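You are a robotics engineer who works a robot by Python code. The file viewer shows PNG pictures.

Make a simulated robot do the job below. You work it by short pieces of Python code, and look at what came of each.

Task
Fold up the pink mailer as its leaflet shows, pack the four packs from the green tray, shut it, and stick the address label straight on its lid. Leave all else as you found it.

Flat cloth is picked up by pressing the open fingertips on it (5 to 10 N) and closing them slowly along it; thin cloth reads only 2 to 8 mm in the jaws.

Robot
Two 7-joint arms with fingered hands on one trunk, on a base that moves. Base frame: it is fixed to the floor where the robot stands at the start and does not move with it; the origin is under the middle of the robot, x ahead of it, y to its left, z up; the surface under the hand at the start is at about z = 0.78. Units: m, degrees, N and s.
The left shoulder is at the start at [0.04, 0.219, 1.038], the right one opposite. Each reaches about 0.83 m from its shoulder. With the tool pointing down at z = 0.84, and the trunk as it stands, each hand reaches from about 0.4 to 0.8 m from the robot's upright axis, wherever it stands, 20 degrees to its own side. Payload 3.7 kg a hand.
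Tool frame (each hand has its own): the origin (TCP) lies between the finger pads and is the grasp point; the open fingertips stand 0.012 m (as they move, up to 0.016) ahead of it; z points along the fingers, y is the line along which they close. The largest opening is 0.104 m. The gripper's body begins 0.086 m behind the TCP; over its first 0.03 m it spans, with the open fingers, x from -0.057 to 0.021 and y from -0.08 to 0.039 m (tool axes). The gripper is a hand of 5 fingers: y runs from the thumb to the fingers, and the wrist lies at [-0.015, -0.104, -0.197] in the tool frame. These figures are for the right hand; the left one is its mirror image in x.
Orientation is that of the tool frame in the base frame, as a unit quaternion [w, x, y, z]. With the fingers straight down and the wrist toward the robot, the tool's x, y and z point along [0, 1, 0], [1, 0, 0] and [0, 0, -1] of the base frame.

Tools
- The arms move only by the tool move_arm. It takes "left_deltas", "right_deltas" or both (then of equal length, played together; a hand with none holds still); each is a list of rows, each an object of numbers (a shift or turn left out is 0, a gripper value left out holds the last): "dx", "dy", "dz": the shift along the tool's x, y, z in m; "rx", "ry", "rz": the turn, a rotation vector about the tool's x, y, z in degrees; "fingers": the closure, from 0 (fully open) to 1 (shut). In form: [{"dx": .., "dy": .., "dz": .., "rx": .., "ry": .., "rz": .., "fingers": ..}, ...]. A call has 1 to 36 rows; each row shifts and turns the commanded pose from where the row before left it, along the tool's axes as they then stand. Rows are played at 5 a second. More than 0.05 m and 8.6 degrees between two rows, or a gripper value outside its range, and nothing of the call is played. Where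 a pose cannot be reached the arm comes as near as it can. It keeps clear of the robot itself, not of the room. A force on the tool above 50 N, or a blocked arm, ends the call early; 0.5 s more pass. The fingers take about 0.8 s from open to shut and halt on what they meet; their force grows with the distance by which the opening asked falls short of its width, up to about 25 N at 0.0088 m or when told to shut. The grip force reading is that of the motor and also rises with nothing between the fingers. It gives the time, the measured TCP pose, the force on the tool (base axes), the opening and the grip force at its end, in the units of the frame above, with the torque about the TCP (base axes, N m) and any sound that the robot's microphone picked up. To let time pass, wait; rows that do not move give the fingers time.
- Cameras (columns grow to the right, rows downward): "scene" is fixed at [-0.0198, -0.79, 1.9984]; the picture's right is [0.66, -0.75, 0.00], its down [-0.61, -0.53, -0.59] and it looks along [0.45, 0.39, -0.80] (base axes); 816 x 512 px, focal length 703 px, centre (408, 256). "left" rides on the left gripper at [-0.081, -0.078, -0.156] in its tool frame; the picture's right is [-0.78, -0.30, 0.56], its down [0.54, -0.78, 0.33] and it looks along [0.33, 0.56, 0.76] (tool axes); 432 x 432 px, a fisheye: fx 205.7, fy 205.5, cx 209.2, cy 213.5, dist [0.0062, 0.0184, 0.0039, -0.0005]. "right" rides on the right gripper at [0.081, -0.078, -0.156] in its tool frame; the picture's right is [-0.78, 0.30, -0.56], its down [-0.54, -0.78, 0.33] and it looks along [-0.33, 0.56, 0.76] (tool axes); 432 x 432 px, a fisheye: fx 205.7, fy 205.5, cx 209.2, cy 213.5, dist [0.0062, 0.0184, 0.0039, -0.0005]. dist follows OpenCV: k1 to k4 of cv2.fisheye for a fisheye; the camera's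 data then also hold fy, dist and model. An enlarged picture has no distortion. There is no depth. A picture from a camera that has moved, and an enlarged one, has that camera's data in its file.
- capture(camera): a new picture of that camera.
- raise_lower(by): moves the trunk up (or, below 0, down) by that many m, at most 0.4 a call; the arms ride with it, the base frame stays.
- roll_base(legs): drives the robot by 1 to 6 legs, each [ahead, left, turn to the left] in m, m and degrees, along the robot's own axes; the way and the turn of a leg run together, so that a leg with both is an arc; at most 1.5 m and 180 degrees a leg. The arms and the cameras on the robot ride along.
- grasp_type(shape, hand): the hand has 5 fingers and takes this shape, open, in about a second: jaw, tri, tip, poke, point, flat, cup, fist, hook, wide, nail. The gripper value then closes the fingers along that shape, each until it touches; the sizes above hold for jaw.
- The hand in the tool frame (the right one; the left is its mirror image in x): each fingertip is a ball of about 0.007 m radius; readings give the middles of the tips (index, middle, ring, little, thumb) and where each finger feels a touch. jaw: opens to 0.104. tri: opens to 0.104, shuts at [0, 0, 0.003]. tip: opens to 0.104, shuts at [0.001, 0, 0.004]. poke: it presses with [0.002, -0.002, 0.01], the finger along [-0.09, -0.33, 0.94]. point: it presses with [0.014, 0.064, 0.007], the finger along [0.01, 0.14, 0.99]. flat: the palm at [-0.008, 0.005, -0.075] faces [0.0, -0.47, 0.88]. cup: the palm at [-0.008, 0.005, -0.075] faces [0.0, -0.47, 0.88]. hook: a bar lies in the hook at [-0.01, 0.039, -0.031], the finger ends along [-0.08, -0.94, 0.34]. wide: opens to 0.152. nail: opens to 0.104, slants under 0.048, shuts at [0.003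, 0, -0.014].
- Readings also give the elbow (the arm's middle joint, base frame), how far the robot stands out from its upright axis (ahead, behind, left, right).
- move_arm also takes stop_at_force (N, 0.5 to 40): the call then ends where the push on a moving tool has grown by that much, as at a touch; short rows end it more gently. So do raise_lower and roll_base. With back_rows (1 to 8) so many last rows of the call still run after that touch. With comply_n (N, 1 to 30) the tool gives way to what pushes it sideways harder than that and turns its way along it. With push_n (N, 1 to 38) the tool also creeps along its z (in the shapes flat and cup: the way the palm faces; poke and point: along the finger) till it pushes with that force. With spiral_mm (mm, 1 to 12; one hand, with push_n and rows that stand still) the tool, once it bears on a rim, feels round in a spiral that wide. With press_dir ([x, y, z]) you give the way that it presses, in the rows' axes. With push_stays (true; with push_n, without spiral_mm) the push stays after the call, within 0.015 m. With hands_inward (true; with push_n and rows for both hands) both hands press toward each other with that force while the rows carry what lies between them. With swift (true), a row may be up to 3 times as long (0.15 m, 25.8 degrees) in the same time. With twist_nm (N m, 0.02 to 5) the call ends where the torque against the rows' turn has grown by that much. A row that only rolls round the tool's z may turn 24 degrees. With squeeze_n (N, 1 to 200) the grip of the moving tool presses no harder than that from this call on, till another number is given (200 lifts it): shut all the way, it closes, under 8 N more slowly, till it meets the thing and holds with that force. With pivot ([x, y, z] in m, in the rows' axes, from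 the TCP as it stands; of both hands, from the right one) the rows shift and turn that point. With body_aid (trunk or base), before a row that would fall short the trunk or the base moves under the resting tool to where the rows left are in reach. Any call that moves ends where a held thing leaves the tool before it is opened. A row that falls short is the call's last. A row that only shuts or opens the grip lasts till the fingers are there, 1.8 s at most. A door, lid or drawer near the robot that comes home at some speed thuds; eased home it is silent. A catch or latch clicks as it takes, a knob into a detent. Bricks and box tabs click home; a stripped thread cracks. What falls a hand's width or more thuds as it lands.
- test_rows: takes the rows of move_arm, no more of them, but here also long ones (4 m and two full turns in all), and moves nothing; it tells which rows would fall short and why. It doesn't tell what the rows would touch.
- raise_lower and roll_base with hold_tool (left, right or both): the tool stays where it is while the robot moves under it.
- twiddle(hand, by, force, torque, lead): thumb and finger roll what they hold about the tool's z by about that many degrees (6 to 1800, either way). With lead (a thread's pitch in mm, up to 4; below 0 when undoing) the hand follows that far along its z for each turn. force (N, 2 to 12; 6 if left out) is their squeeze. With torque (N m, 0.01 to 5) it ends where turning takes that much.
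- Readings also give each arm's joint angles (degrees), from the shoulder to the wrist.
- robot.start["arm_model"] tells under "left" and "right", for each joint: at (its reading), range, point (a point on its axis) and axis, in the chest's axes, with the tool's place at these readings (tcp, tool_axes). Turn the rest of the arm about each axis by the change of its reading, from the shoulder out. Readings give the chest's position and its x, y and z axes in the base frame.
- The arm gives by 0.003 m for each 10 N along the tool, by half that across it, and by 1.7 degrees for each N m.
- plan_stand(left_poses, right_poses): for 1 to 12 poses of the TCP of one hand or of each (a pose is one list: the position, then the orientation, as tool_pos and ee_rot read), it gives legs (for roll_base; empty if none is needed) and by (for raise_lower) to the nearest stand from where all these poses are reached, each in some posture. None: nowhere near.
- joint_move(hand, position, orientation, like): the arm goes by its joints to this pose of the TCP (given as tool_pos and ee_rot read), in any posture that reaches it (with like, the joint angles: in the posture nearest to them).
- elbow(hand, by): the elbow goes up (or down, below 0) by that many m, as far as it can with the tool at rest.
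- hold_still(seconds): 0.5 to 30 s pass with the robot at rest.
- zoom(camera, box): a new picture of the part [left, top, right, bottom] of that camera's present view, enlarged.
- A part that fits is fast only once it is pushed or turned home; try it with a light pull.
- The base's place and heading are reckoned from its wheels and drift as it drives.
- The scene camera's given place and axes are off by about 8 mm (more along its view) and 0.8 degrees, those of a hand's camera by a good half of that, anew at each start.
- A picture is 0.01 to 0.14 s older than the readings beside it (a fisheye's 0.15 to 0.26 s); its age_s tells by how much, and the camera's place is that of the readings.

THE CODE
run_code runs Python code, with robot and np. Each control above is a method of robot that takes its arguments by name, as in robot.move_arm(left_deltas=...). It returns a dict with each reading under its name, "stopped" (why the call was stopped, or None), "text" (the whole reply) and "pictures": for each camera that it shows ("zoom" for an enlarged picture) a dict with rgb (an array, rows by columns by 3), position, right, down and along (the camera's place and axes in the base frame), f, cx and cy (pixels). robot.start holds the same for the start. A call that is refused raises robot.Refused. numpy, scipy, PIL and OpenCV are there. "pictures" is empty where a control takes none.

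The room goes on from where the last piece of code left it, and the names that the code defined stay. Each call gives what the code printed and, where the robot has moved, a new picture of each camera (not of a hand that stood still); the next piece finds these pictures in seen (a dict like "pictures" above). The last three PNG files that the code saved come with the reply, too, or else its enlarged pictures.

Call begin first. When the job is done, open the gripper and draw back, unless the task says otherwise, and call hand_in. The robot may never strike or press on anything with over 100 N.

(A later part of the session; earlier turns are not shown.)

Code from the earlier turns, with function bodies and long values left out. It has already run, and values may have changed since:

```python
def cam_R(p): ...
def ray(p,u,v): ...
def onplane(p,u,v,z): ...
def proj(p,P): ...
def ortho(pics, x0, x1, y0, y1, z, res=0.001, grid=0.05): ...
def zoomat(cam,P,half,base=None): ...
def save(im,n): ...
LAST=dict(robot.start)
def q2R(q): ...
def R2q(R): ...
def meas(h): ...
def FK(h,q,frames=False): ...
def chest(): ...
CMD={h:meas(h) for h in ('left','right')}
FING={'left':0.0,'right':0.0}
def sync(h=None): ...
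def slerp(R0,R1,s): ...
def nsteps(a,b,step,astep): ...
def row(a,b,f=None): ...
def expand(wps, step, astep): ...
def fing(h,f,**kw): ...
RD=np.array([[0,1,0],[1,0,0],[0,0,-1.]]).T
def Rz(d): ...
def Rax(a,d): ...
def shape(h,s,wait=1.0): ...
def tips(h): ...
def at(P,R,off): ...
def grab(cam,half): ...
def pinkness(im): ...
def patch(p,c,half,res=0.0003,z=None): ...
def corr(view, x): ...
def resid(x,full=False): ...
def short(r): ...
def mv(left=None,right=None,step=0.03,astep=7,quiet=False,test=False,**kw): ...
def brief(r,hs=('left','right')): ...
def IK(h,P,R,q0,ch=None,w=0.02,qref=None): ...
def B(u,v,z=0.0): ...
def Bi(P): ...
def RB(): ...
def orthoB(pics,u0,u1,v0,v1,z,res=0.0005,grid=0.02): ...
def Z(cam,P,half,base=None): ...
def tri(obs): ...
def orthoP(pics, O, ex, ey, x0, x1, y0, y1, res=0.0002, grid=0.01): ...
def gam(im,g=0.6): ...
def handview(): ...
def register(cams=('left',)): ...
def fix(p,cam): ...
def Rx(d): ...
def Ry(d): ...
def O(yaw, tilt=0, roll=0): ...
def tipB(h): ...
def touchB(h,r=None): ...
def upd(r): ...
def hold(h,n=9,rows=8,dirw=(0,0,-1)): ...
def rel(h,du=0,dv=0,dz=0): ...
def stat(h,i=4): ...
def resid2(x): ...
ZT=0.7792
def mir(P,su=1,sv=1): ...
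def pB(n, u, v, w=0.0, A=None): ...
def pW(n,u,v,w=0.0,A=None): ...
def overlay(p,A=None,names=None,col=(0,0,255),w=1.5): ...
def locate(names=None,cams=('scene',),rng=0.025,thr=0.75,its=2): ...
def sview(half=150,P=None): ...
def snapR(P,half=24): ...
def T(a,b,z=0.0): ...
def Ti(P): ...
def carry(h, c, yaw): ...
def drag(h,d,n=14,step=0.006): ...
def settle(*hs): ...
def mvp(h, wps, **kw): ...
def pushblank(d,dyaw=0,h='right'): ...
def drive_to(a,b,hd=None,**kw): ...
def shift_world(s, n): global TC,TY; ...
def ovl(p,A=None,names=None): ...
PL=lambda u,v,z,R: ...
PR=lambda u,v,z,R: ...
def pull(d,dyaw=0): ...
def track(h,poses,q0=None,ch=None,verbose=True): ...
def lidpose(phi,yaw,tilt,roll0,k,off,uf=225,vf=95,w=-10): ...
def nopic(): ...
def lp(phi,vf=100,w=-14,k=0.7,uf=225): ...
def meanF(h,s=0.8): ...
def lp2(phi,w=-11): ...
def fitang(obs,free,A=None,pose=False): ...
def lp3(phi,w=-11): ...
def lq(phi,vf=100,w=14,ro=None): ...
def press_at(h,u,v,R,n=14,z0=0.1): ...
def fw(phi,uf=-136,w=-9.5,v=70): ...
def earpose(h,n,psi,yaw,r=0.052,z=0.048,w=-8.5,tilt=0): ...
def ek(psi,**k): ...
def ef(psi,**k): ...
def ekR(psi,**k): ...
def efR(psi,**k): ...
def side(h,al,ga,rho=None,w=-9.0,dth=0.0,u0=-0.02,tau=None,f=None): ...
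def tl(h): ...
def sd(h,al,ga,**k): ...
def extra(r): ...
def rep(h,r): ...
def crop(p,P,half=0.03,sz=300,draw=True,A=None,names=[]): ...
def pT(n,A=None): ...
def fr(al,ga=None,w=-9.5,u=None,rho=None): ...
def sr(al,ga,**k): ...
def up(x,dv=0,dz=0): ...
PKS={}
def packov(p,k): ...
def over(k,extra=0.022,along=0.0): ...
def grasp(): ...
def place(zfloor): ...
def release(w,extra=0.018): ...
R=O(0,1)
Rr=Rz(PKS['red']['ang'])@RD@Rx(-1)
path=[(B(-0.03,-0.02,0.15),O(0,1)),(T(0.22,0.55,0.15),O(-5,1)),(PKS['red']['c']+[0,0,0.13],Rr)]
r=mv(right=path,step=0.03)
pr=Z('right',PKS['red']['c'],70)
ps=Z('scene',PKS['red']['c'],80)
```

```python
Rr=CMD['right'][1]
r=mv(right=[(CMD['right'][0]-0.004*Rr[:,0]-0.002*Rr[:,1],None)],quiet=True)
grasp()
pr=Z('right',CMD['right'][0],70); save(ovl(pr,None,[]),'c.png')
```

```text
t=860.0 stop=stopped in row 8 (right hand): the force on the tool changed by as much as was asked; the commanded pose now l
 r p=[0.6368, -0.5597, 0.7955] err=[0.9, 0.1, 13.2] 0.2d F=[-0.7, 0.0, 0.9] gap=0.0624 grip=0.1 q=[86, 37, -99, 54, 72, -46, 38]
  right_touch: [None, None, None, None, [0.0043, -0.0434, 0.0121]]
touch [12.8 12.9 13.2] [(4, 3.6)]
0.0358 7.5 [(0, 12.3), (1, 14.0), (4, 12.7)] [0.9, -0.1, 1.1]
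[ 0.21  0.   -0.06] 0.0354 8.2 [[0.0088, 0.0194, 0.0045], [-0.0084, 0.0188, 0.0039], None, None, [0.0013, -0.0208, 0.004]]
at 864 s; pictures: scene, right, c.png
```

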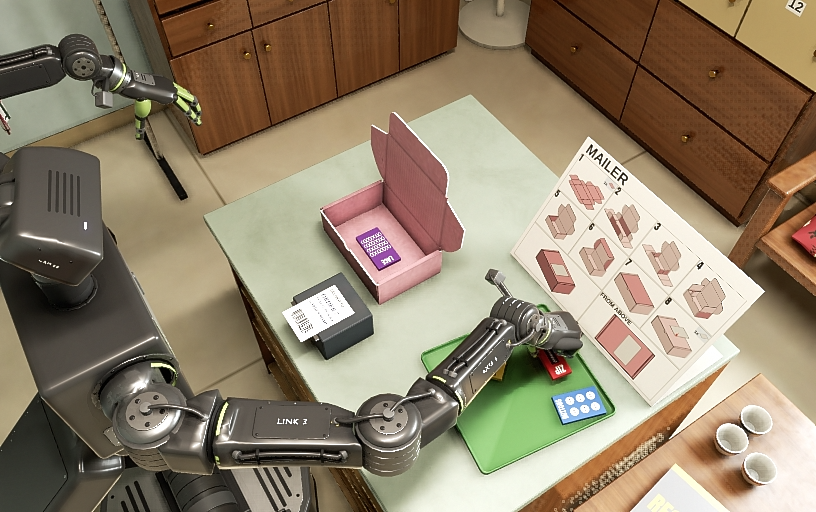

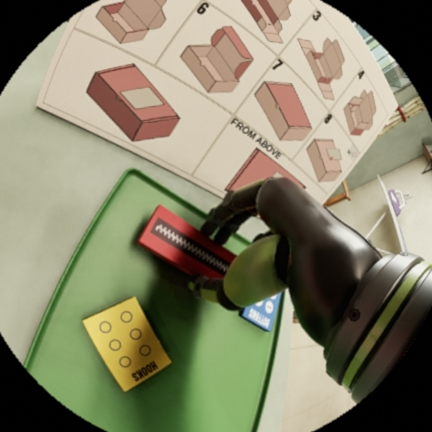

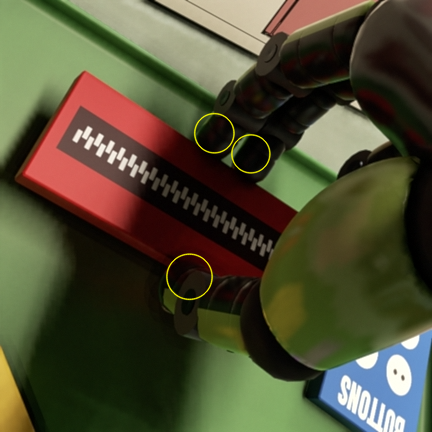

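```python
def tobox(via=[]):
    P=CMD['right'][0].copy(); P[2]=ZT+0.13
    R=O(0,1)
    r=mv(right=[(P,None)]+via+[(T(0.245,0.55,0.14),R),(B(-0.025,-0.02,0.135),R)],step=0.022,quiet=True)
    if r['bad']: return r
    r=mvp('right',[(B(-0.003,0,0.10),R)],step=0.015); brief(r,('right',)); return r
r=tobox()
pr=Z('right',B(0,0,0.05),100); save(ovl(pr,None,['F','K','SL','SR']),'c.png')
if not r['bad'] and place(0.012):
    pr=Z('right',B(0,0,0.02),70); save(ovl(pr,None,[]),'d.png')
```

```text
t=872.3 stop=
 r p=[0.6052, -0.1437, 0.8794] err=[-1.6, 1.3, 0.2] 0.2d F=[-0.3, 0.5, -0.2] gap=0.0353 grip=8.3 q=[97, 6, -98, 82, 60, -76, 82]
  right_touch: [[0.0092, 0.0185, 0.0039], [-0.0085, 0.0188, 0.0041], None, None, [0.0009, -0.0219, 0.0038]]
t=878.1 stop=stopped in row 11 (right hand): the force on the tool changed by as much as was asked; the commanded pose now 
 r p=[0.6053, -0.1444, 0.8049] err=[-1.5, 0.6, 13.7] 0.2d F=[-0.2, -0.5, 1.1] gap=0.0345 grip=7.4 q=[90, 5, -103, 81, 53, -71, 87]
  right_touch: [[0.0081, 0.0188, 0.0041], [-0.0076, 0.0188, 0.0032], None, None, [0.0018, -0.0213, 0.0035]]
touch [21.1 22.1 22.7] [(0, [14.3, 8.4, 21.9]), (1, [14.3, -7.3, 22.8]), (4, [-25.8, 1.9, 21.8])]
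at 878 s; pictures: scene, right, c.png, d.png
```

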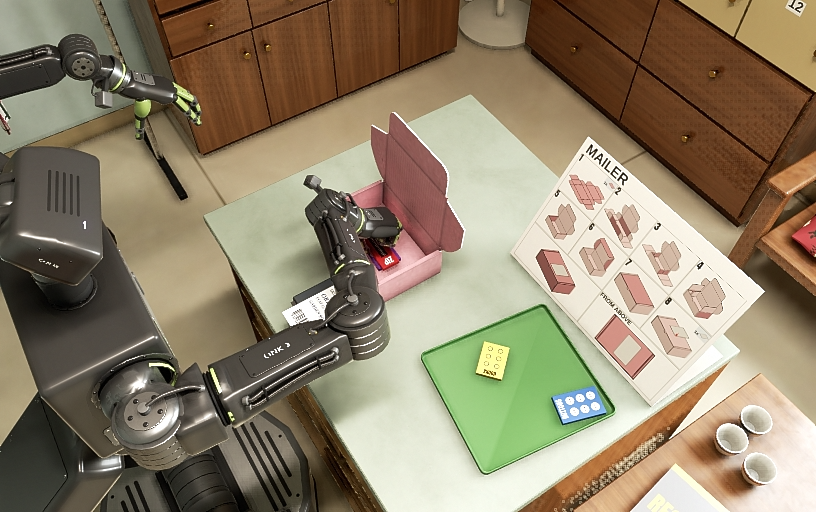

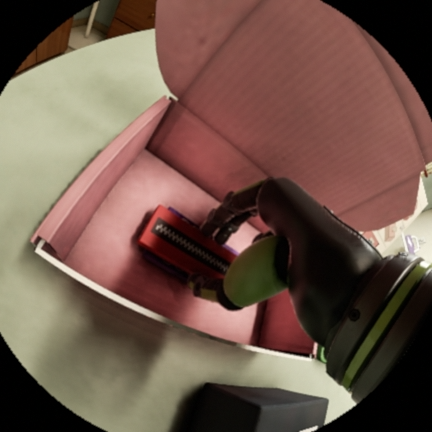

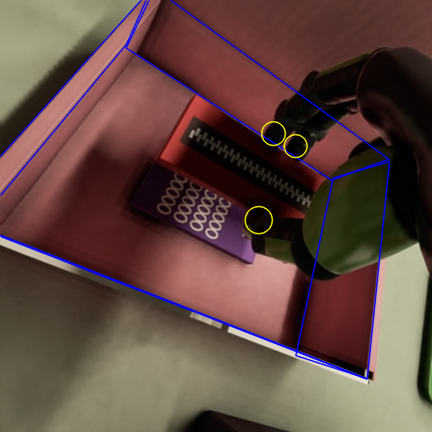

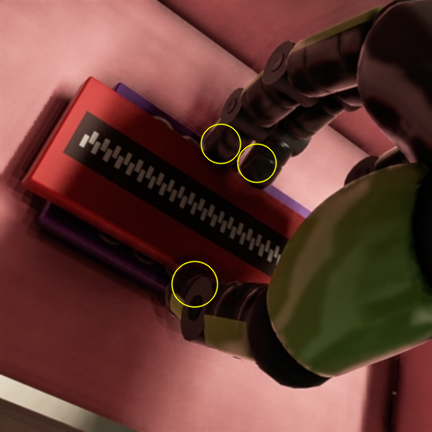

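```python
r=mv(right=[rel('right',0,0,0.0007)],quiet=True)
release(0.039,0.016)
pr=Z('right',B(0,0,0.03),80); save(ovl(pr,None,[]),'d.png')
# correct pack positions for odometry drift seen on red
dl=-0.004*Rr[:,0]-0.002*Rr[:,1]; dl[2]=0
Y=PKS['yellow']; Y['c']=Y['c']+dl; Y['S']=Y['S']+dl; Y['ang']=25.5; Y['w'],Y['l']=0.0696,0.0495
Ry_=Rz(25.5)@RD@Rx(-1)
r=mv(right=[(B(-0.03,-0.02,0.15),O(0,1)),(T(0.24,0.55,0.15),O(10,1)),(Y['c']+[0,0,0.12],Ry_)],step=0.03,quiet=True)
if not r['bad']: over('yellow')
pr=Z('right',Y['c'],70); save(packov(pr,'yellow'),'c.png')
```

```text
0.055 []
[82.9, 51.9, -90.1, 73.4, 102.9, -48.0, -26.0] [ 0.176 -0.569  1.044]
at 890 s; pictures: scene, right, d.png, c.png
```

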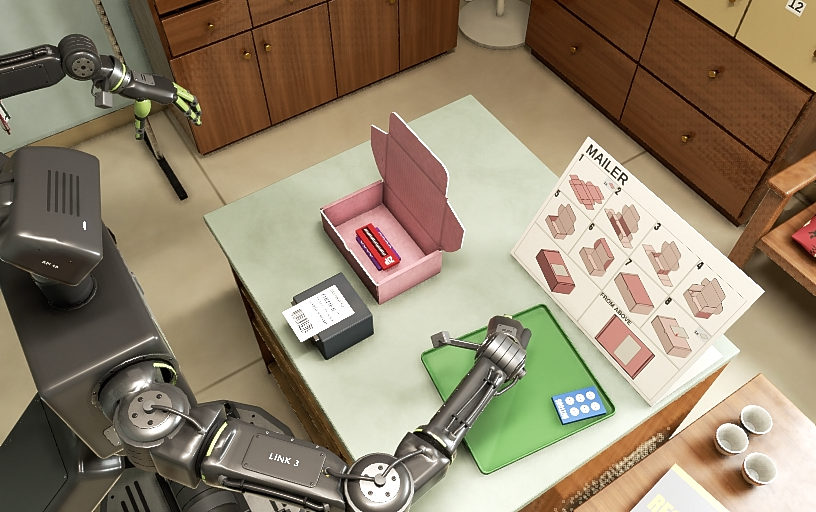

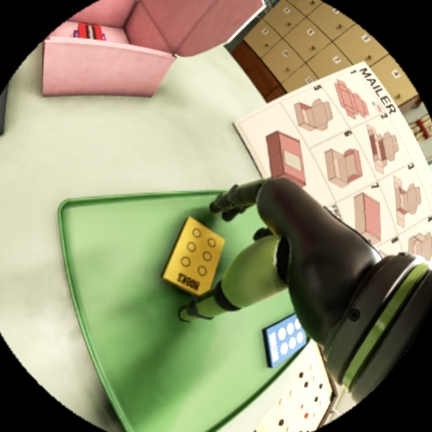

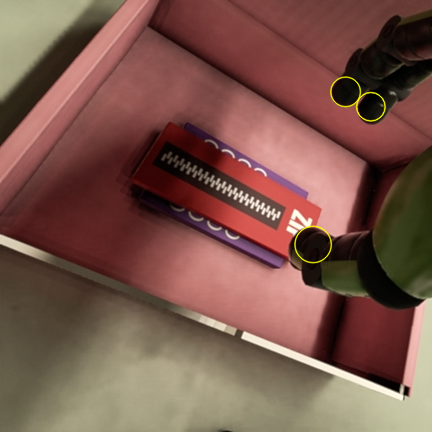

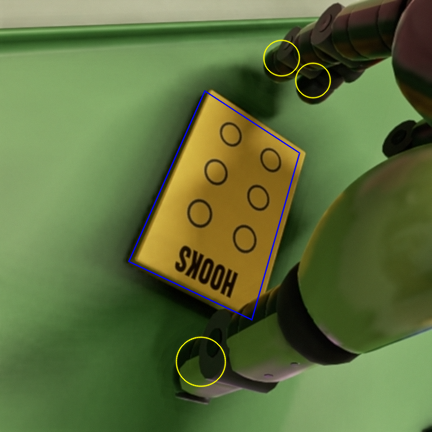

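```python
grasp()
if LAST['right_finger_gap']>0.06:
    r=tobox()
    if not r['bad'] and place(0.021):
        pr=Z('right',B(0,0,0.02),70); save(ovl(pr,None,[]),'d.png')
```

```text
t=893.2 stop=stopped in row 9 (right hand): the force on the tool changed by as much as was asked; the commanded pose now l
 r p=[0.5551, -0.4916, 0.7955] err=[-1.9, 0.4, 13.3] 0.2d F=[-0.3, -0.7, 0.9] gap=0.0927 grip=0.0 q=[81, 52, -90, 73, 102, -46, -27]
  right_touch: [None, None, None, None, [-0.0004, -0.055, 0.0102]]
touch [13.7 13.3 13.2] [(4, 5.2)]
0.0667 8.0 [(0, 13.0), (1, 13.4), (4, 9.7)] [-0.9, -0.5, 3.6]
[ 0.45 -0.   -0.34] 0.0668 8.2 [[0.0072, 0.035, 0.0038], [-0.0083, 0.035, 0.0039], None, None, [0.0004, -0.0353, 0.0036]]
t=904.5 stop=
 r p=[0.6069, -0.1449, 0.8802] err=[0.1, 0.1, 1.0] 0.2d F=[-0.4, 0.2, 0.2] gap=0.065 grip=8.1 q=[95, 6, -96, 82, 59, -77, 81]
  right_touch: [[0.008, 0.0359, 0.004], [-0.0088, 0.0358, 0.0042], None, None, [-0.0002, -0.0348, 0.0028]]
t=910.1 stop=stopped in row 13 (right hand): the force on the tool changed by as much as was asked; the commanded pose now 
 r p=[0.6073, -0.1445, 0.8129] err=[0.5, 0.5, 12.7] 0.3d F=[0.2, 0.5, 1.0] gap=0.067 grip=8.1 q=[89, 5, -101, 80, 52, -72, 85]
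  right_touch: [[0.0078, 0.0349, 0.0041], [-0.0093, 0.0344, 0.0029], None, None, [-0.0005, -0.0347, 0.0027]]
touch [30.3 31.2 30.3] [(0, [32.3, 8.5, 30.1]), (1, [31.9, -8.6, 31.3]), (4, [-37.3, -0.0, 30.5])]
at 910 s; pictures: scene, right, d.png
```

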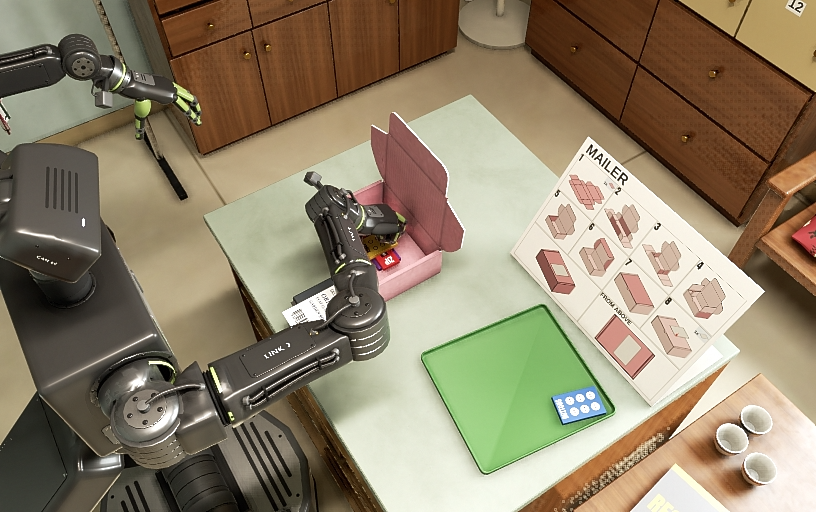

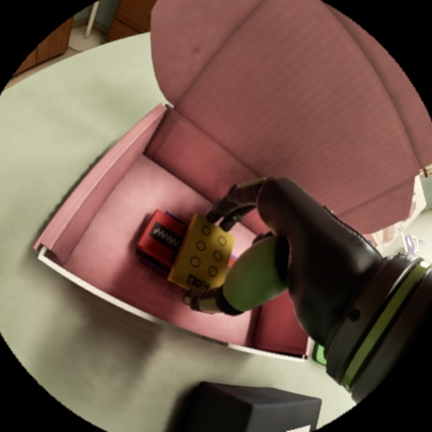

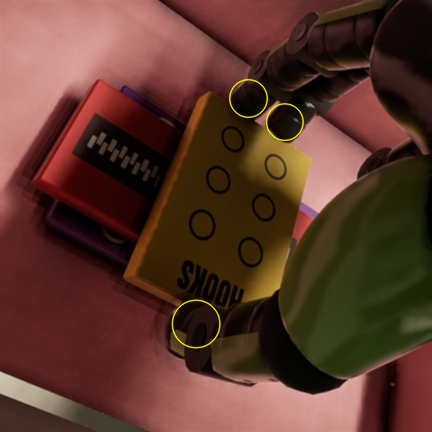

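```python
release(0.0696,0.013)
Bl=PKS['blue']; Rb=Rz(Bl['ang'])@RD@Rx(-1)
r=mv(right=[(B(-0.03,-0.02,0.15),O(0,1)),(T(0.24,0.52,0.15),O(35,1)),(T(0.27,0.55,0.15),Rb)],step=0.03,quiet=True)
r=drive_to(-0.277,0.66)
track('right',[(Bl['c']+[0,0,0.12],Rb),(Bl['c'],Rb)]);
pr=Z('right',Bl['c'],60); save(packov(pr,'blue'),'c.png')
```

```text
0.0851 []
base [-0.023, -0.3442, -14.9] [-0.282  0.649] None
[ 86  10 -44  20  80 -84 -67] err 14 mm 1 d elbow [-0.21 -0.61  0.29] wrist [ 0.08 -0.61  0.32]
[ 74   9 -38  20  74 -76 -73] err 20 mm 1 d elbow [-0.21 -0.61  0.22] wrist [ 0.08 -0.61  0.21]
at 920 s; pictures: scene, right, left, c.png
```

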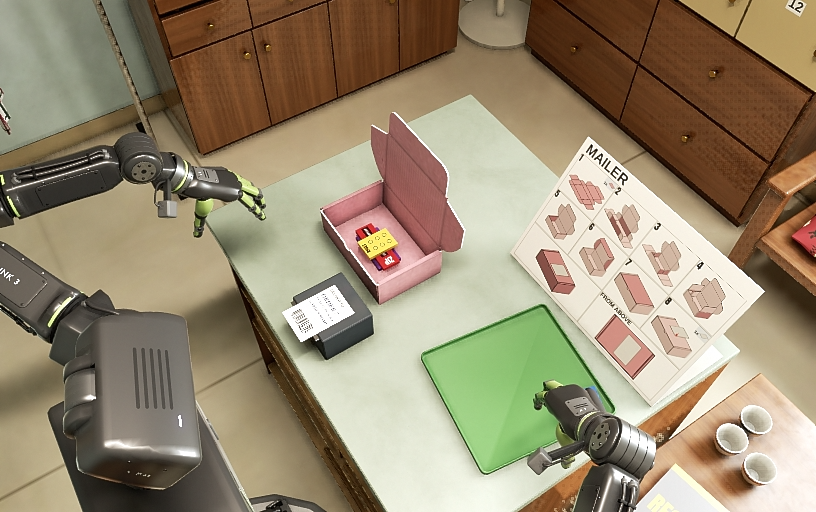

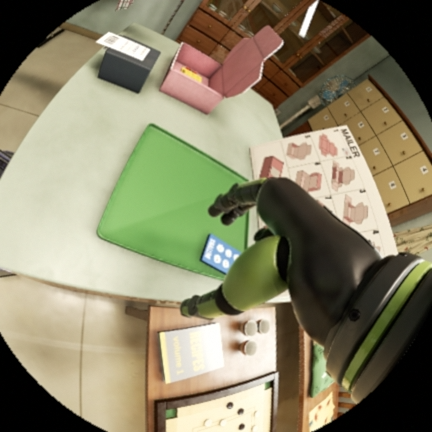

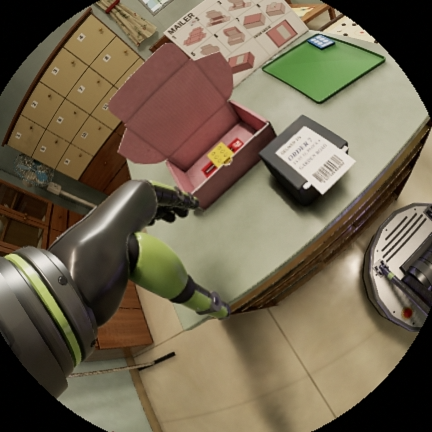

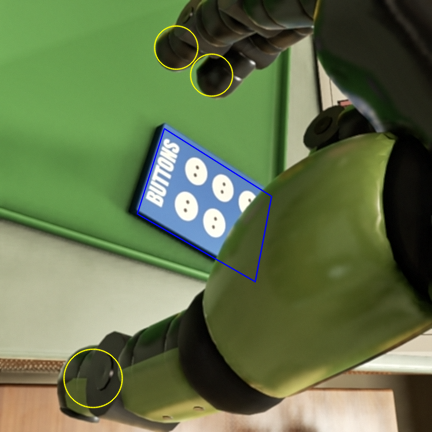

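```python
Pb=Bl['c']+Rb[:,0]*0.015
for roll in (0,8):
    Rt=Rb@Ry(roll)
    print(roll, np.round(Rt[:,2]@RB(),2))
    mv(right=[(Pb+[0,0,0.11],Rt),(Pb+[0,0,0.003],Rt)],test=True)
    track('right',[(Pb+[0,0,0.11],Rt),(Pb,Rt)]);
print(LAST['chest position'],LAST['stands out']); nopic()
```

```text
0 [ 0.01  0.02 -1.  ]
every row is in reach
right fingertips at the last pose, as now bent (base frame): [[0.603, -0.608, 0.79], [0.617, -0.617, 0.79], [0.599, -0.673, 0.849], [0.608, -0.68, 0.855], [0.556, -0.695, 0.789]]
[ 86   8 -39  16  76 -84 -69] err 0 mm 0 d elbow [-0.21 -0.6   0.29] wrist [ 0.09 -0.61  0.32]
[ 77   5 -28  11  65 -76 -78] err 4 mm 0 d elbow [-0.21 -0.59  0.24] wrist [ 0.08 -0.6   0.21]
8 [-0.13  0.06 -0.99]
right hand would fall short: row 5, 8, 9 (row 5: the arm is stretched; short by 0.021 m and 1.0 degrees; no clear posture reaches the last pose from here; it does with the base 0.1 m ahead and 0.0 to the left; it does with the tool turned by [6.0, -29.0, -3.0] degrees about the base axes; with body_aid the robot looks for a place from which the rows are in reach)
right fingertips at the last pose, as now bent (base frame): [[0.603, -0.607, 0.791], [0.617, -0.616, 0.789], [0.606, -0.677, 0.845], [0.615, -0.685, 0.849], [0.555, -0.694, 0.789]]
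[ 85  11 -51  20  89 -87 -63] err 23 mm 1 d elbow [-0.21 -0.62  0.28] wrist [ 0.08 -0.61  0.31]
[ 74  10 -43  20  81 -81 -69] err 30 mm 2 d elbow [-0.22 -0.61  0.23] wrist [ 0.08 -0.61  0.2 ]
[-0.0233, -0.3442, 1.0743] [0.616, 0.394, 0.551, 0.504]
at 920 s; pictures: scene
```

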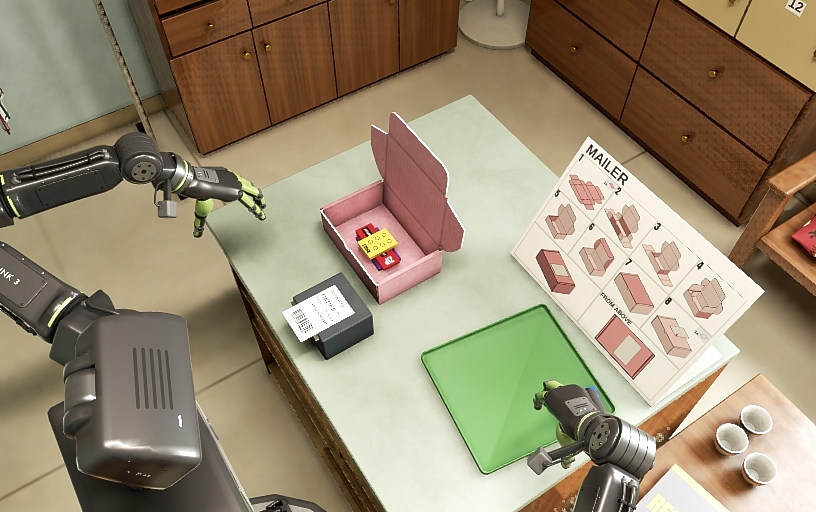

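```python
Rt=Rb@Ry(-5)
Pb=Bl['c']+Rb[:,0]*0.010; Pb[2]=ZT+0.035
f=(0.1025-0.054-0.02)/0.1
r=mvp('right',[(Pb+[0,0,0.09],Rt,f),(Pb,Rt,f)],step=0.02); brief(r,('right',))
pr=Z('right',Bl['c'],70); save(packov(pr,'blue'),'c.png')
pl=Z('left',Bl['c'],36); save(packov(pl,'blue'),'a.png')
ps=Z('scene',Bl['c'],68); save(packov(ps,'blue'),'b.png')
```

```text
t=924.4 stop=
 r p=[0.5888, -0.6581, 0.8145] err=[1.6, -0.8, 0.3] 0.3d F=[0.0, 0.0, 0.4] gap=0.0747 grip=0.0 q=[80, 17, -76, 30, 109, -66, -69]
at 924 s; pictures: scene, right, c.png, a.png, b.png
```

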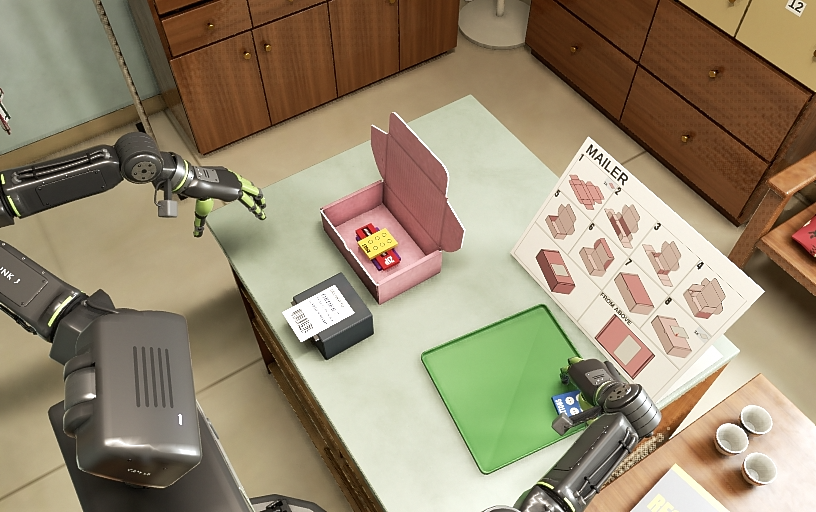

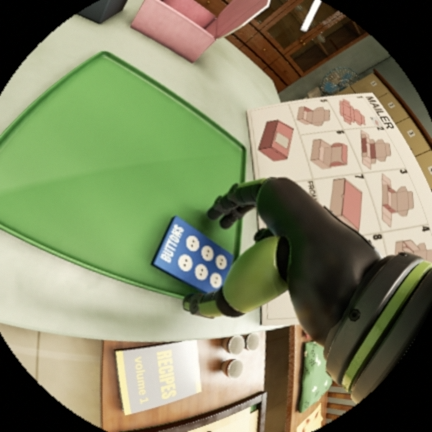

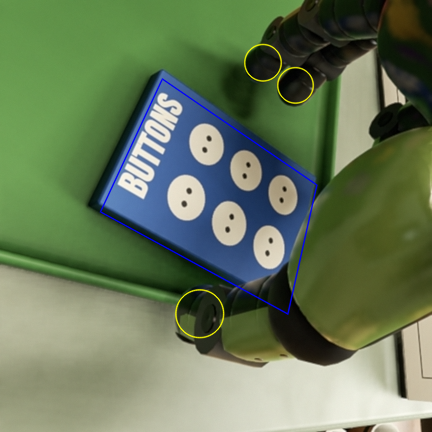

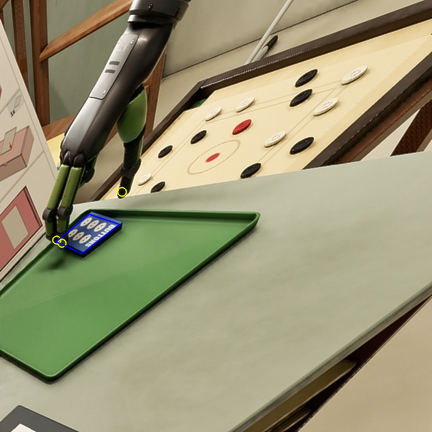

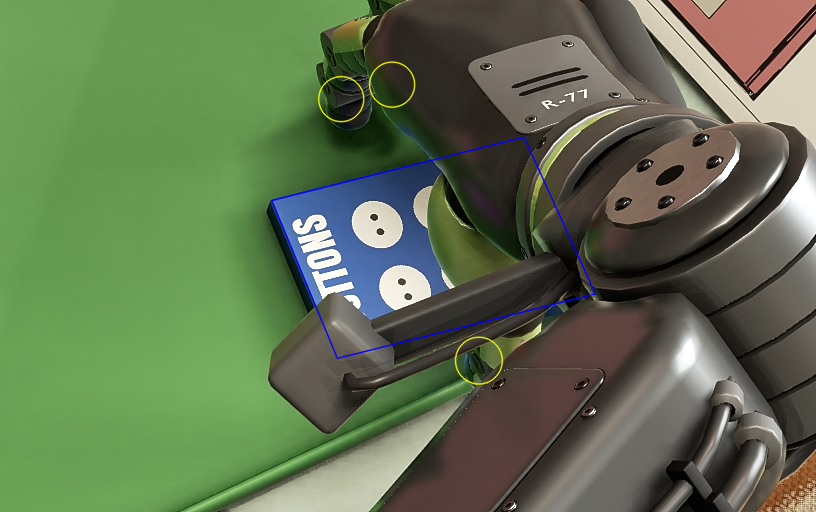

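```python
p0,R0=meas('right')
for nm,(u,v,z) in {'rim1':(170,296,0.014),'rim2':(0,252,0.014),'c1':(163,71,0.012),'c2':(101,205,0.012)}.items():
    print(nm,np.round((onplane(pr,u,v,ZT+z)-p0)@Rb*1000,1))
r=mv(right=[(CMD['right'][0]+0.0045*Rb[:,1]+0.003*Rb[:,0],None)],quiet=True)
grasp()
pr=Z('right',CMD['right'][0],70); save(ovl(pr,None,[]),'c.png')
```

```text
rim1 [  2.3 -41.3  20.6]
rim2 [ 56.4 -50.4  20.4]
c1 [36.  27.9 23.8]
c2 [ 35.5 -26.   22.8]
t=928.0 stop=stopped in row 4 (right hand): the force on the tool changed by as much as was asked; the commanded pose now l
 r p=[0.5866, -0.6514, 0.8024] err=[-0.5, 0.5, 20.1] 0.5d F=[0.4, 0.2, 2.2] gap=0.0762 grip=0.2 q=[80, 16, -76, 30, 108, -65, -68]
  right_touch: [None, None, None, None, [0.0006, -0.0454, 0.01]]
touch [19.2 20.3 19.4] [(4, 12.8)]
0.044 8.0 [(0, 13.6), (1, 13.2), (4, 12.1)] [-1.6, 0.7, 3.1]
t=931.8 stop=stopped in row 3 (right hand): the held thing left the tool; the commanded pose is now the measured one
 r p=[0.5881, -0.6507, 0.8085] err=[1.5, 0.7, -17.9] 0.2d F=[0.4, 0.2, -0.5] gap=0.0281 grip=7.7 q=[80, 17, -76, 32, 107, -65, -67]
[0.46 0.08 0.13] 0.0 1.1 None
at 933 s; pictures: scene, right, c.png
```

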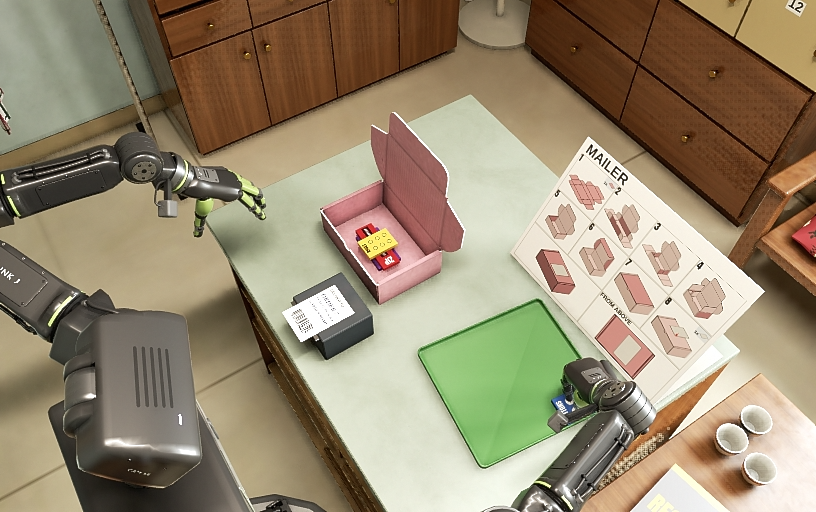

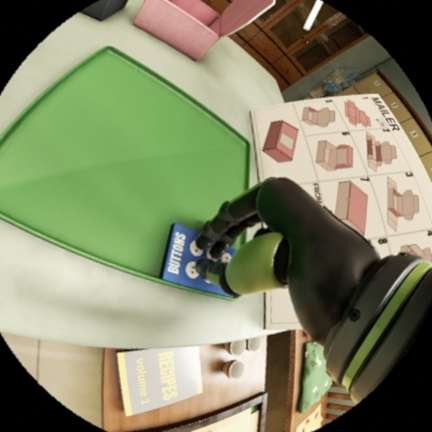

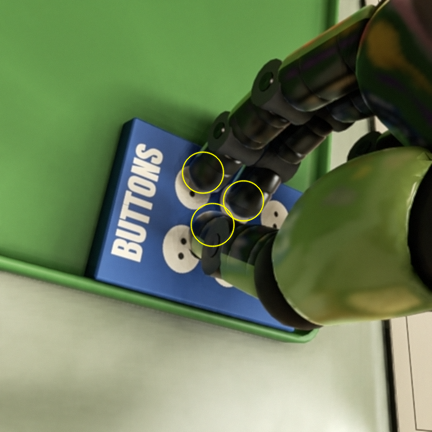

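```python
FING['right']=1.0
P=CMD['right'][0].copy(); P[2]=ZT+0.08
r=mv(right=[(P,None),(T(0.30,0.72,0.10),Rz(20)@RD@Rx(-1),0.0)],step=0.02,quiet=True)
settle('right')
pr=Z('right',Bl['c'],50); save(packov(pr,'blue'),'c.png')
ps=Z('scene',Bl['c'],68); save(packov(ps,'blue'),'b.png')
pl=Z('left',Bl['c'],36); save(packov(pl,'blue'),'a.png')
```

```text
at 936 s; pictures: scene, right, c.png, b.png, a.png
```

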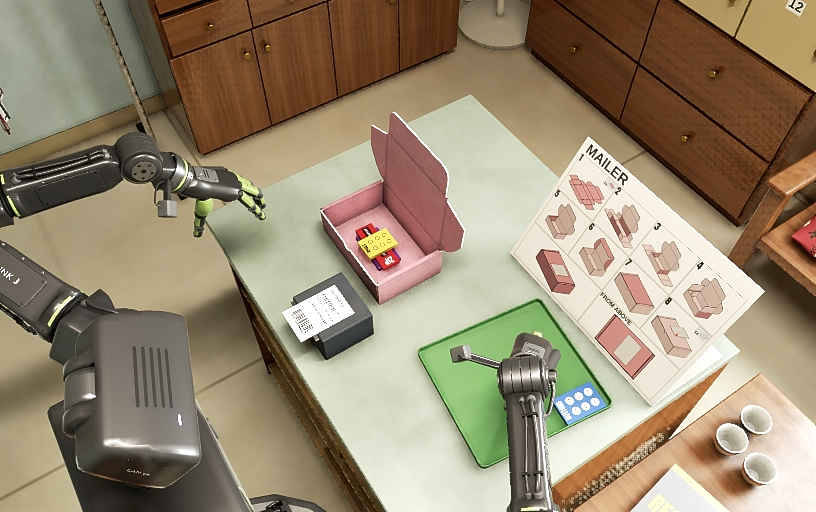

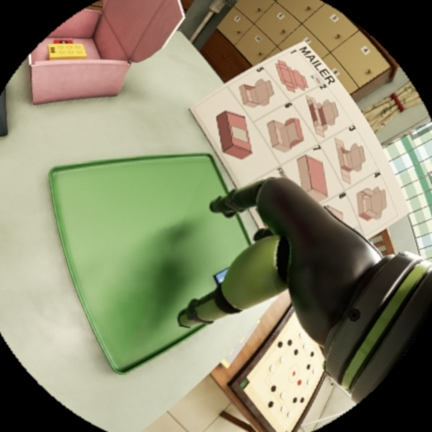

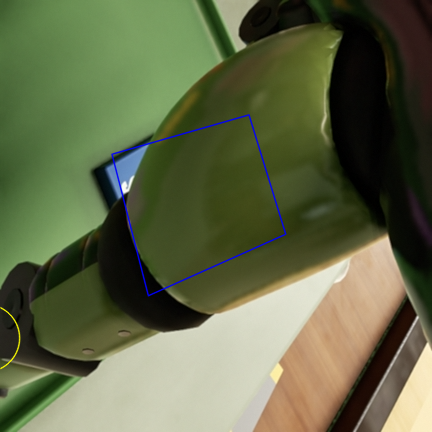

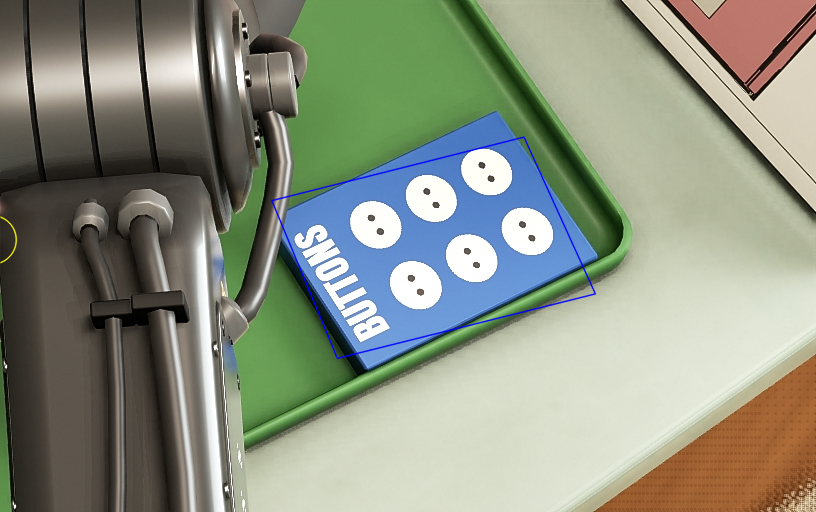

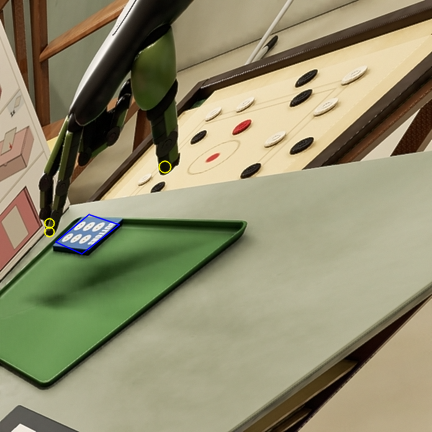

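```python
S=np.array([onplane(ps,u,v,ZT+0.010) for u,v in((498,112),(597,257),(366,371),(273,221))])
print(np.round([Ti(s) for s in S],4), [round(np.linalg.norm(S[i]-S[(i+1)%4]),4) for i in range(4)])
c=S.mean(0); print(c)
Rd=Rz(20)@RD@Rx(-1)
P=c.copy(); P[2]=ZT+0.035
r=mvp('right',[(P+[0,0,0.06],Rd,0.85),(P,Rd,0.85)],step=0.02,squeeze_n=200)
r=mv(right=[rel('right',0,0,-0.02)],step=0.001,stop_at_force=1.5,quiet=True); print('touch',np.round((tips('right')[[0,1,4],2]-ZT)*1000,1),tl('right'))
d=T(0.0,0.0)-T(0.03,0.04); d[2]=0
r=mv(right=[(None,None),(None,None),(None,None),(CMD['right'][0]+d,None)],step=0.003,push_n=3)
print(tl('right'))
r=mv(right=[rel('right',0,0,0.05)],step=0.01,quiet=True)
r=mv(right=[(T(0.27,0.66,0.11),Rz(0)@RD@Rx(-1),0.2)],step=0.02,quiet=True)
ps=Z('scene',Bl['c']+d,90); save(packov(ps,'blue'),'b.png')
```

```text
[[0.4437 0.7795]
 [0.4362 0.8331]
 [0.3521 0.8224]
 [0.3603 0.7692]] [np.float64(0.0541), np.float64(0.0848), np.float64(0.0538), np.float64(0.0841)]
[ 0.59787383 -0.66171113  0.7892    ]
t=941.7 stop=stopped in row 11 (right hand): the force on the tool changed by as much as was asked; the commanded pose now 
 r p=[0.5986, -0.6619, 0.8056] err=[1.0, 0.0, 12.0] 0.2d F=[-0.2, 0.6, 0.0] gap=0.0158 grip=0.1 q=[81, 24, -87, 51, 91, -48, -11]
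  right_touch: [None, None, None, None, [0.0037, -0.0198, 0.0122]]
touch [22.3 22.6 23.3] [(4, [104.6, -509.6, 13.9])]
t=946.0 stop=
 r p=[0.5788, -0.6162, 0.8049] err=[-0.8, -0.5, -0.7] 0.1d F=[0.4, -0.3, 3.0] gap=0.0159 grip=0.1 q=[82, 26, -90, 64, 83, -46, 4]
  right_touch: [None, None, None, None, [0.0042, -0.0188, 0.0122]]
[(4, [74.2, -469.6, 13.2])]
at 950 s; pictures: scene, right, b.png
```

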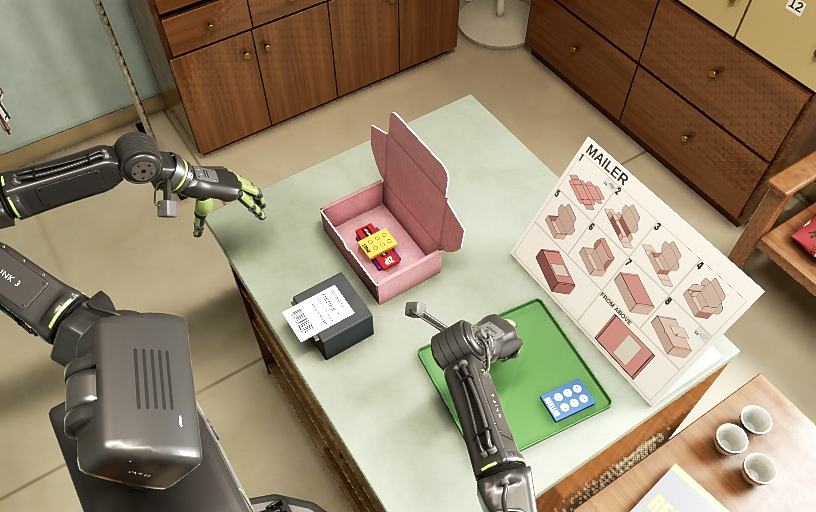

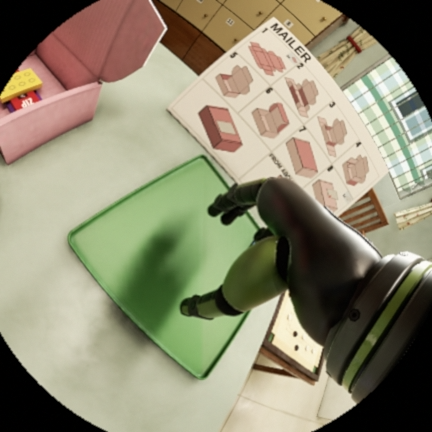

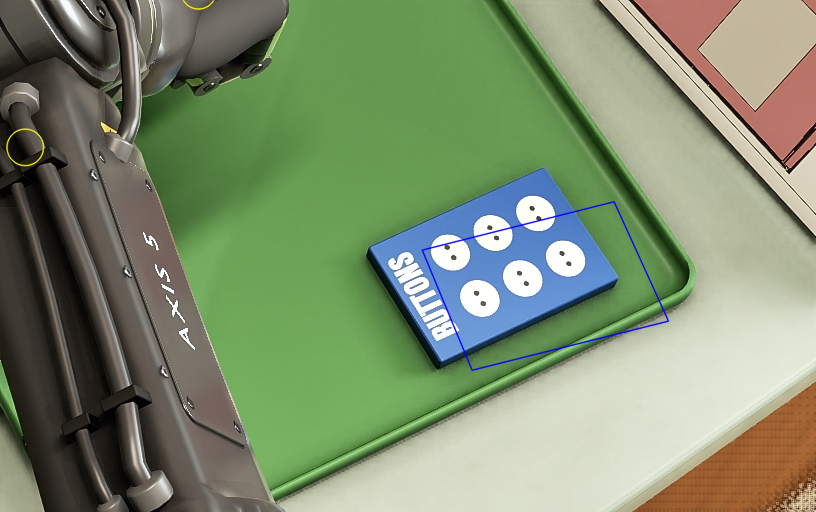

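```python
S=np.array([onplane(ps,u,v,ZT+0.010) for u,v in((544,168),(617,281),(442,361),(368,247))])
c=S.mean(0); print(c,np.round(Ti(c),4))
Rd=Rz(20)@RD@Rx(6)
P=c+(T(0.012,0.008)-T(0,0)); P[2]=ZT+0.035
r=mvp('right',[(P+[0,0,0.06],Rd,0.85),(P,Rd,0.85)],step=0.02)
r=mv(right=[rel('right',0,0,-0.02)],step=0.001,stop_at_force=1.5,quiet=True); print('touch',np.round((tips('right')[[0,1,4],2]-ZT)*1000,1),tl('right'))
d=T(0.0,0.0)-T(0.025,0.05); d[2]=0
r=mv(right=[(None,None),(None,None),(None,None),(CMD['right'][0]+d,None)],step=0.003,push_n=3)
print(tl('right'))
r=mv(right=[rel('right',0,0,0.05)],step=0.01,quiet=True)
r=mv(right=[(T(0.22,0.60,0.13),Rz(0)@RD@Rx(-1),0.2)],step=0.02,quiet=True)
ps=Z('scene',c+d,90); save(packov(ps,'blue'),'b.png')
```

```text
[ 0.5893122  -0.64191623  0.7892    ] [0.3848 0.784 ]
t=956.5 stop=stopped in row 9 (right hand): the force on the tool changed by as much as was asked; the commanded pose now l
 r p=[0.5995, -0.6536, 0.807] err=[0.6, -0.9, 12.8] 0.2d F=[-0.1, 0.3, 2.7] gap=0.0139 grip=0.2 q=[82, 18, -84, 42, 90, -56, -14]
  right_touch: [[0.0054, 0.0161, 0.0122], None, None, None, None]
touch [22.2 22.2 26.8] [(0, [130.5, -480.3, 14.0])]
t=961.4 stop=
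 r p=[0.5863, -0.5978, 0.8059] err=[-1.5, 1.1, -1.1] 0.1d F=[1.5, -0.7, 2.9] gap=0.0138 grip=0.2 q=[82, 18, -86, 53, 83, -56, 0]
  right_touch: [None, [-0.0126, 0.0117, 0.0106], None, None, None]
[(1, [110.2, -446.9, 15.0])]
at 966 s; pictures: scene, right, b.png
```

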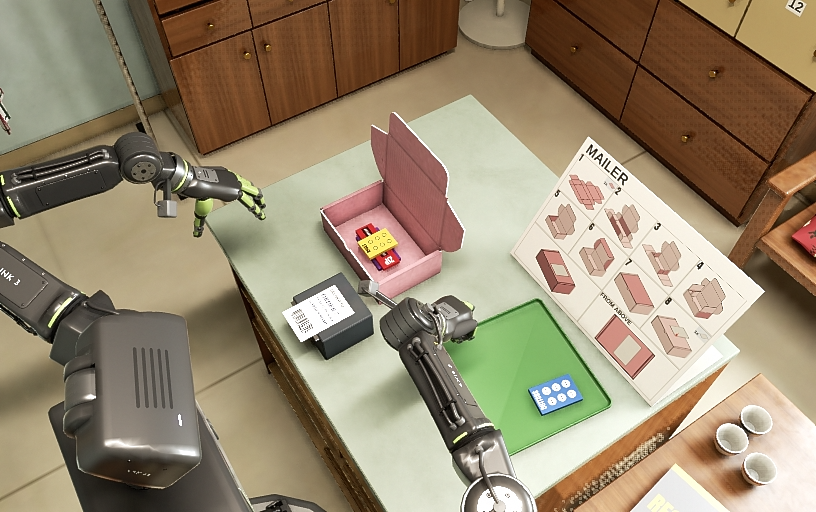

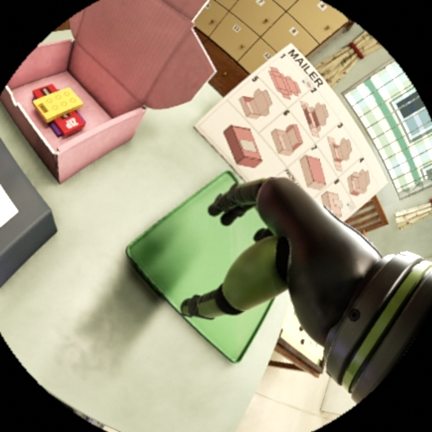

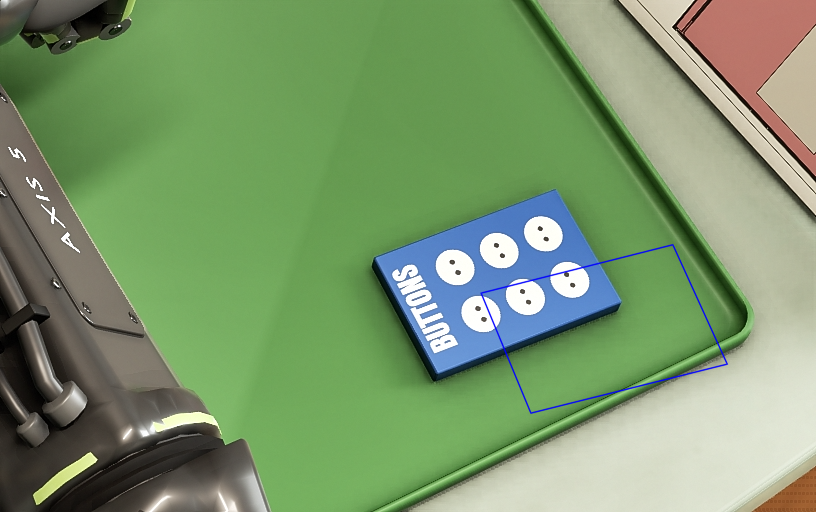

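```python
S=np.array([onplane(ps,u,v,ZT+0.010) for u,v in((556,190),(620,303),(438,373),(374,258))])
c=S.mean(0); e=(S[0]-S[1])+(S[3]-S[2]); l=(S[0]-S[3])+(S[1]-S[2])
ang=np.degrees(np.arctan2(l[1],l[0]))+90
print(c,np.round(Ti(c),4),ang,np.degrees(np.arctan2(e[1],e[0])))
Bl['c']=c; Bl['S']=S; Bl['ang']=ang
print('rim',[np.round((onplane(ps,u,v,ZT+0.013)-c)@Rz(ang)*1000,1) for u,v in ((560,424),(640,386))])
Rb=Rz(ang)@RD@Rx(-1)
Pb=c+Rb[:,1]*0.002; Pb[2]=ZT+0.035
f=(0.1025-0.054-0.02)/0.1
r=mvp('right',[(Pb+[0,0,0.09],Rb,f),(Pb,Rb,f)],step=0.02); brief(r,('right',))
pr=Z('right',Bl['c'],70); save(packov(pr,'blue'),'c.png')
```

```text
[ 0.58382716 -0.61875233  0.7892    ] [0.3737 0.763 ] 63.66414399053997 63.81711944736131
rim [array([-65. ,   7.7,   3. ]), array([-62.5, -30. ,   3. ])]
t=969.9 stop=
 r p=[0.5835, -0.6173, 0.8481] err=[-1.2, -0.3, 33.9] 0.4d F=[0.4, -0.1, 0.4] gap=0.073 grip=0.0 q=[86, 5, -71, 12, 108, -79, -76]
  right hand out of reach, approached as far as the arm can: row 16 (row 16: the arm is stretched; short by 0.018 m and 0.0 degrees)
t=969.9 stop=
 r p=[0.5835, -0.6173, 0.8481] err=[0.0, 0.0, 0.0] 0.0d F=[0.4, -0.1, 0.4] gap=0.073 grip=0.0 q=[86, 5, -71, 12, 108, -79, -76]
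  right hand out of reach, approached as far as the arm can: row 16 (row 16: the arm is stretched; short by 0.018 m and 0.0 degrees)
at 970 s; pictures: scene, right, c.png
```

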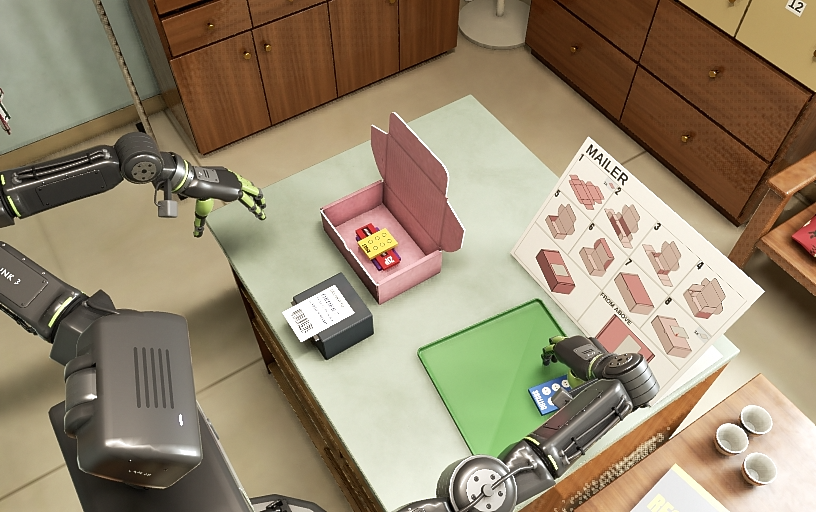

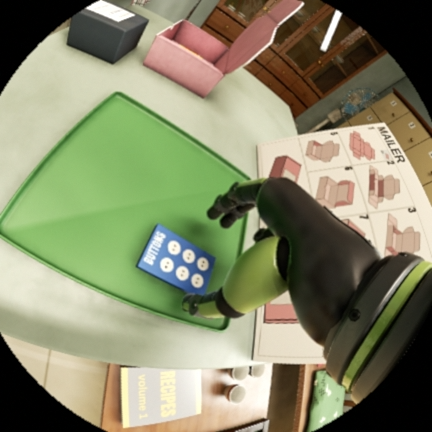

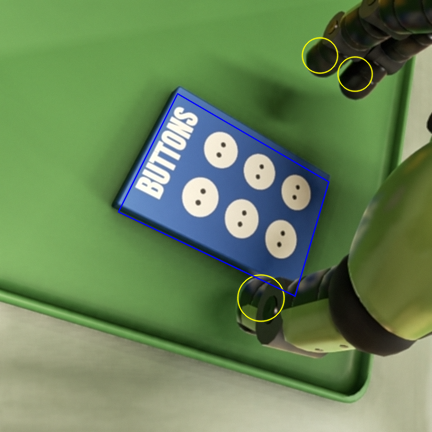

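```python
Rt=Rb@Ry(-6)
Pb=c+Rb[:,1]*0.002+Rb[:,0]*0.005; Pb[2]=ZT+0.035
r=mvp('right',[(Pb+[0,0,0.03],Rt,f),(Pb,Rt,f)],step=0.015); brief(r,('right',))
if not r['bad']:
    r=mv(right=[rel('right',0,0,-0.012)],step=0.004,quiet=True)
    r=mv(right=[rel('right',0,0,-0.02)],step=0.001,stop_at_force=2,quiet=True); zz=(tips('right')[[0,1,4],2]-ZT)*1000; print('touch',np.round(zz,1),tl('right'))
    if zz.min()<15.5:
        f0=FING['right']
        r=mv(right=[(None,None,f0+0.1),(None,None,f0+0.2),(None,None,f0+0.3),(None,None,1.0),(None,None),(None,None),(None,None)],squeeze_n=8,quiet=True); print(LAST['right_finger_gap'],LAST['right_grip_force'],tl('right'))
        r=mv(right=[rel('right',0,0,0.024)],step=0.006,quiet=True); print(meanF('right'),LAST['right_finger_gap'],LAST['right_grip_force'],LAST.get('right_touch'))
pr=Z('right',CMD['right'][0],70); save(ovl(pr,None,[]),'c.png')
```

```text
t=971.4 stop=
 r p=[0.5808, -0.6143, 0.8147] err=[0.0, 0.0, 0.0] 0.0d F=[-0.1, -0.6, 0.8] gap=0.073 grip=0.1 q=[78, 17, -72, 39, 103, -67, -67]
t=975.7 stop=stopped in row 9 (right hand): the force on the tool changed by as much as was asked; the commanded pose now l
 r p=[0.5802, -0.6131, 0.7961] err=[-0.6, 1.2, 13.4] 0.3d F=[-0.6, 0.5, 0.1] gap=0.0726 grip=0.1 q=[77, 16, -72, 37, 103, -66, -68]
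  right_touch: [None, None, None, None, [0.004, -0.0505, 0.0102]]
touch [12.3 14.7 12.6] [(4, [79.4, -507.8, 5.7])]
0.0509 7.9 [(0, [90.3, -431.2, 13.4]), (1, [106.8, -434.9, 13.9]), (4, [85.7, -487.3, 12.3])]
[0.08 0.07 0.09] 0.0498 8.3 [[0.0089, 0.0278, 0.0043], [-0.0073, 0.0283, 0.0067], None, None, [-0.0002, -0.0261, 0.003]]
at 980 s; pictures: scene, right, c.png
```

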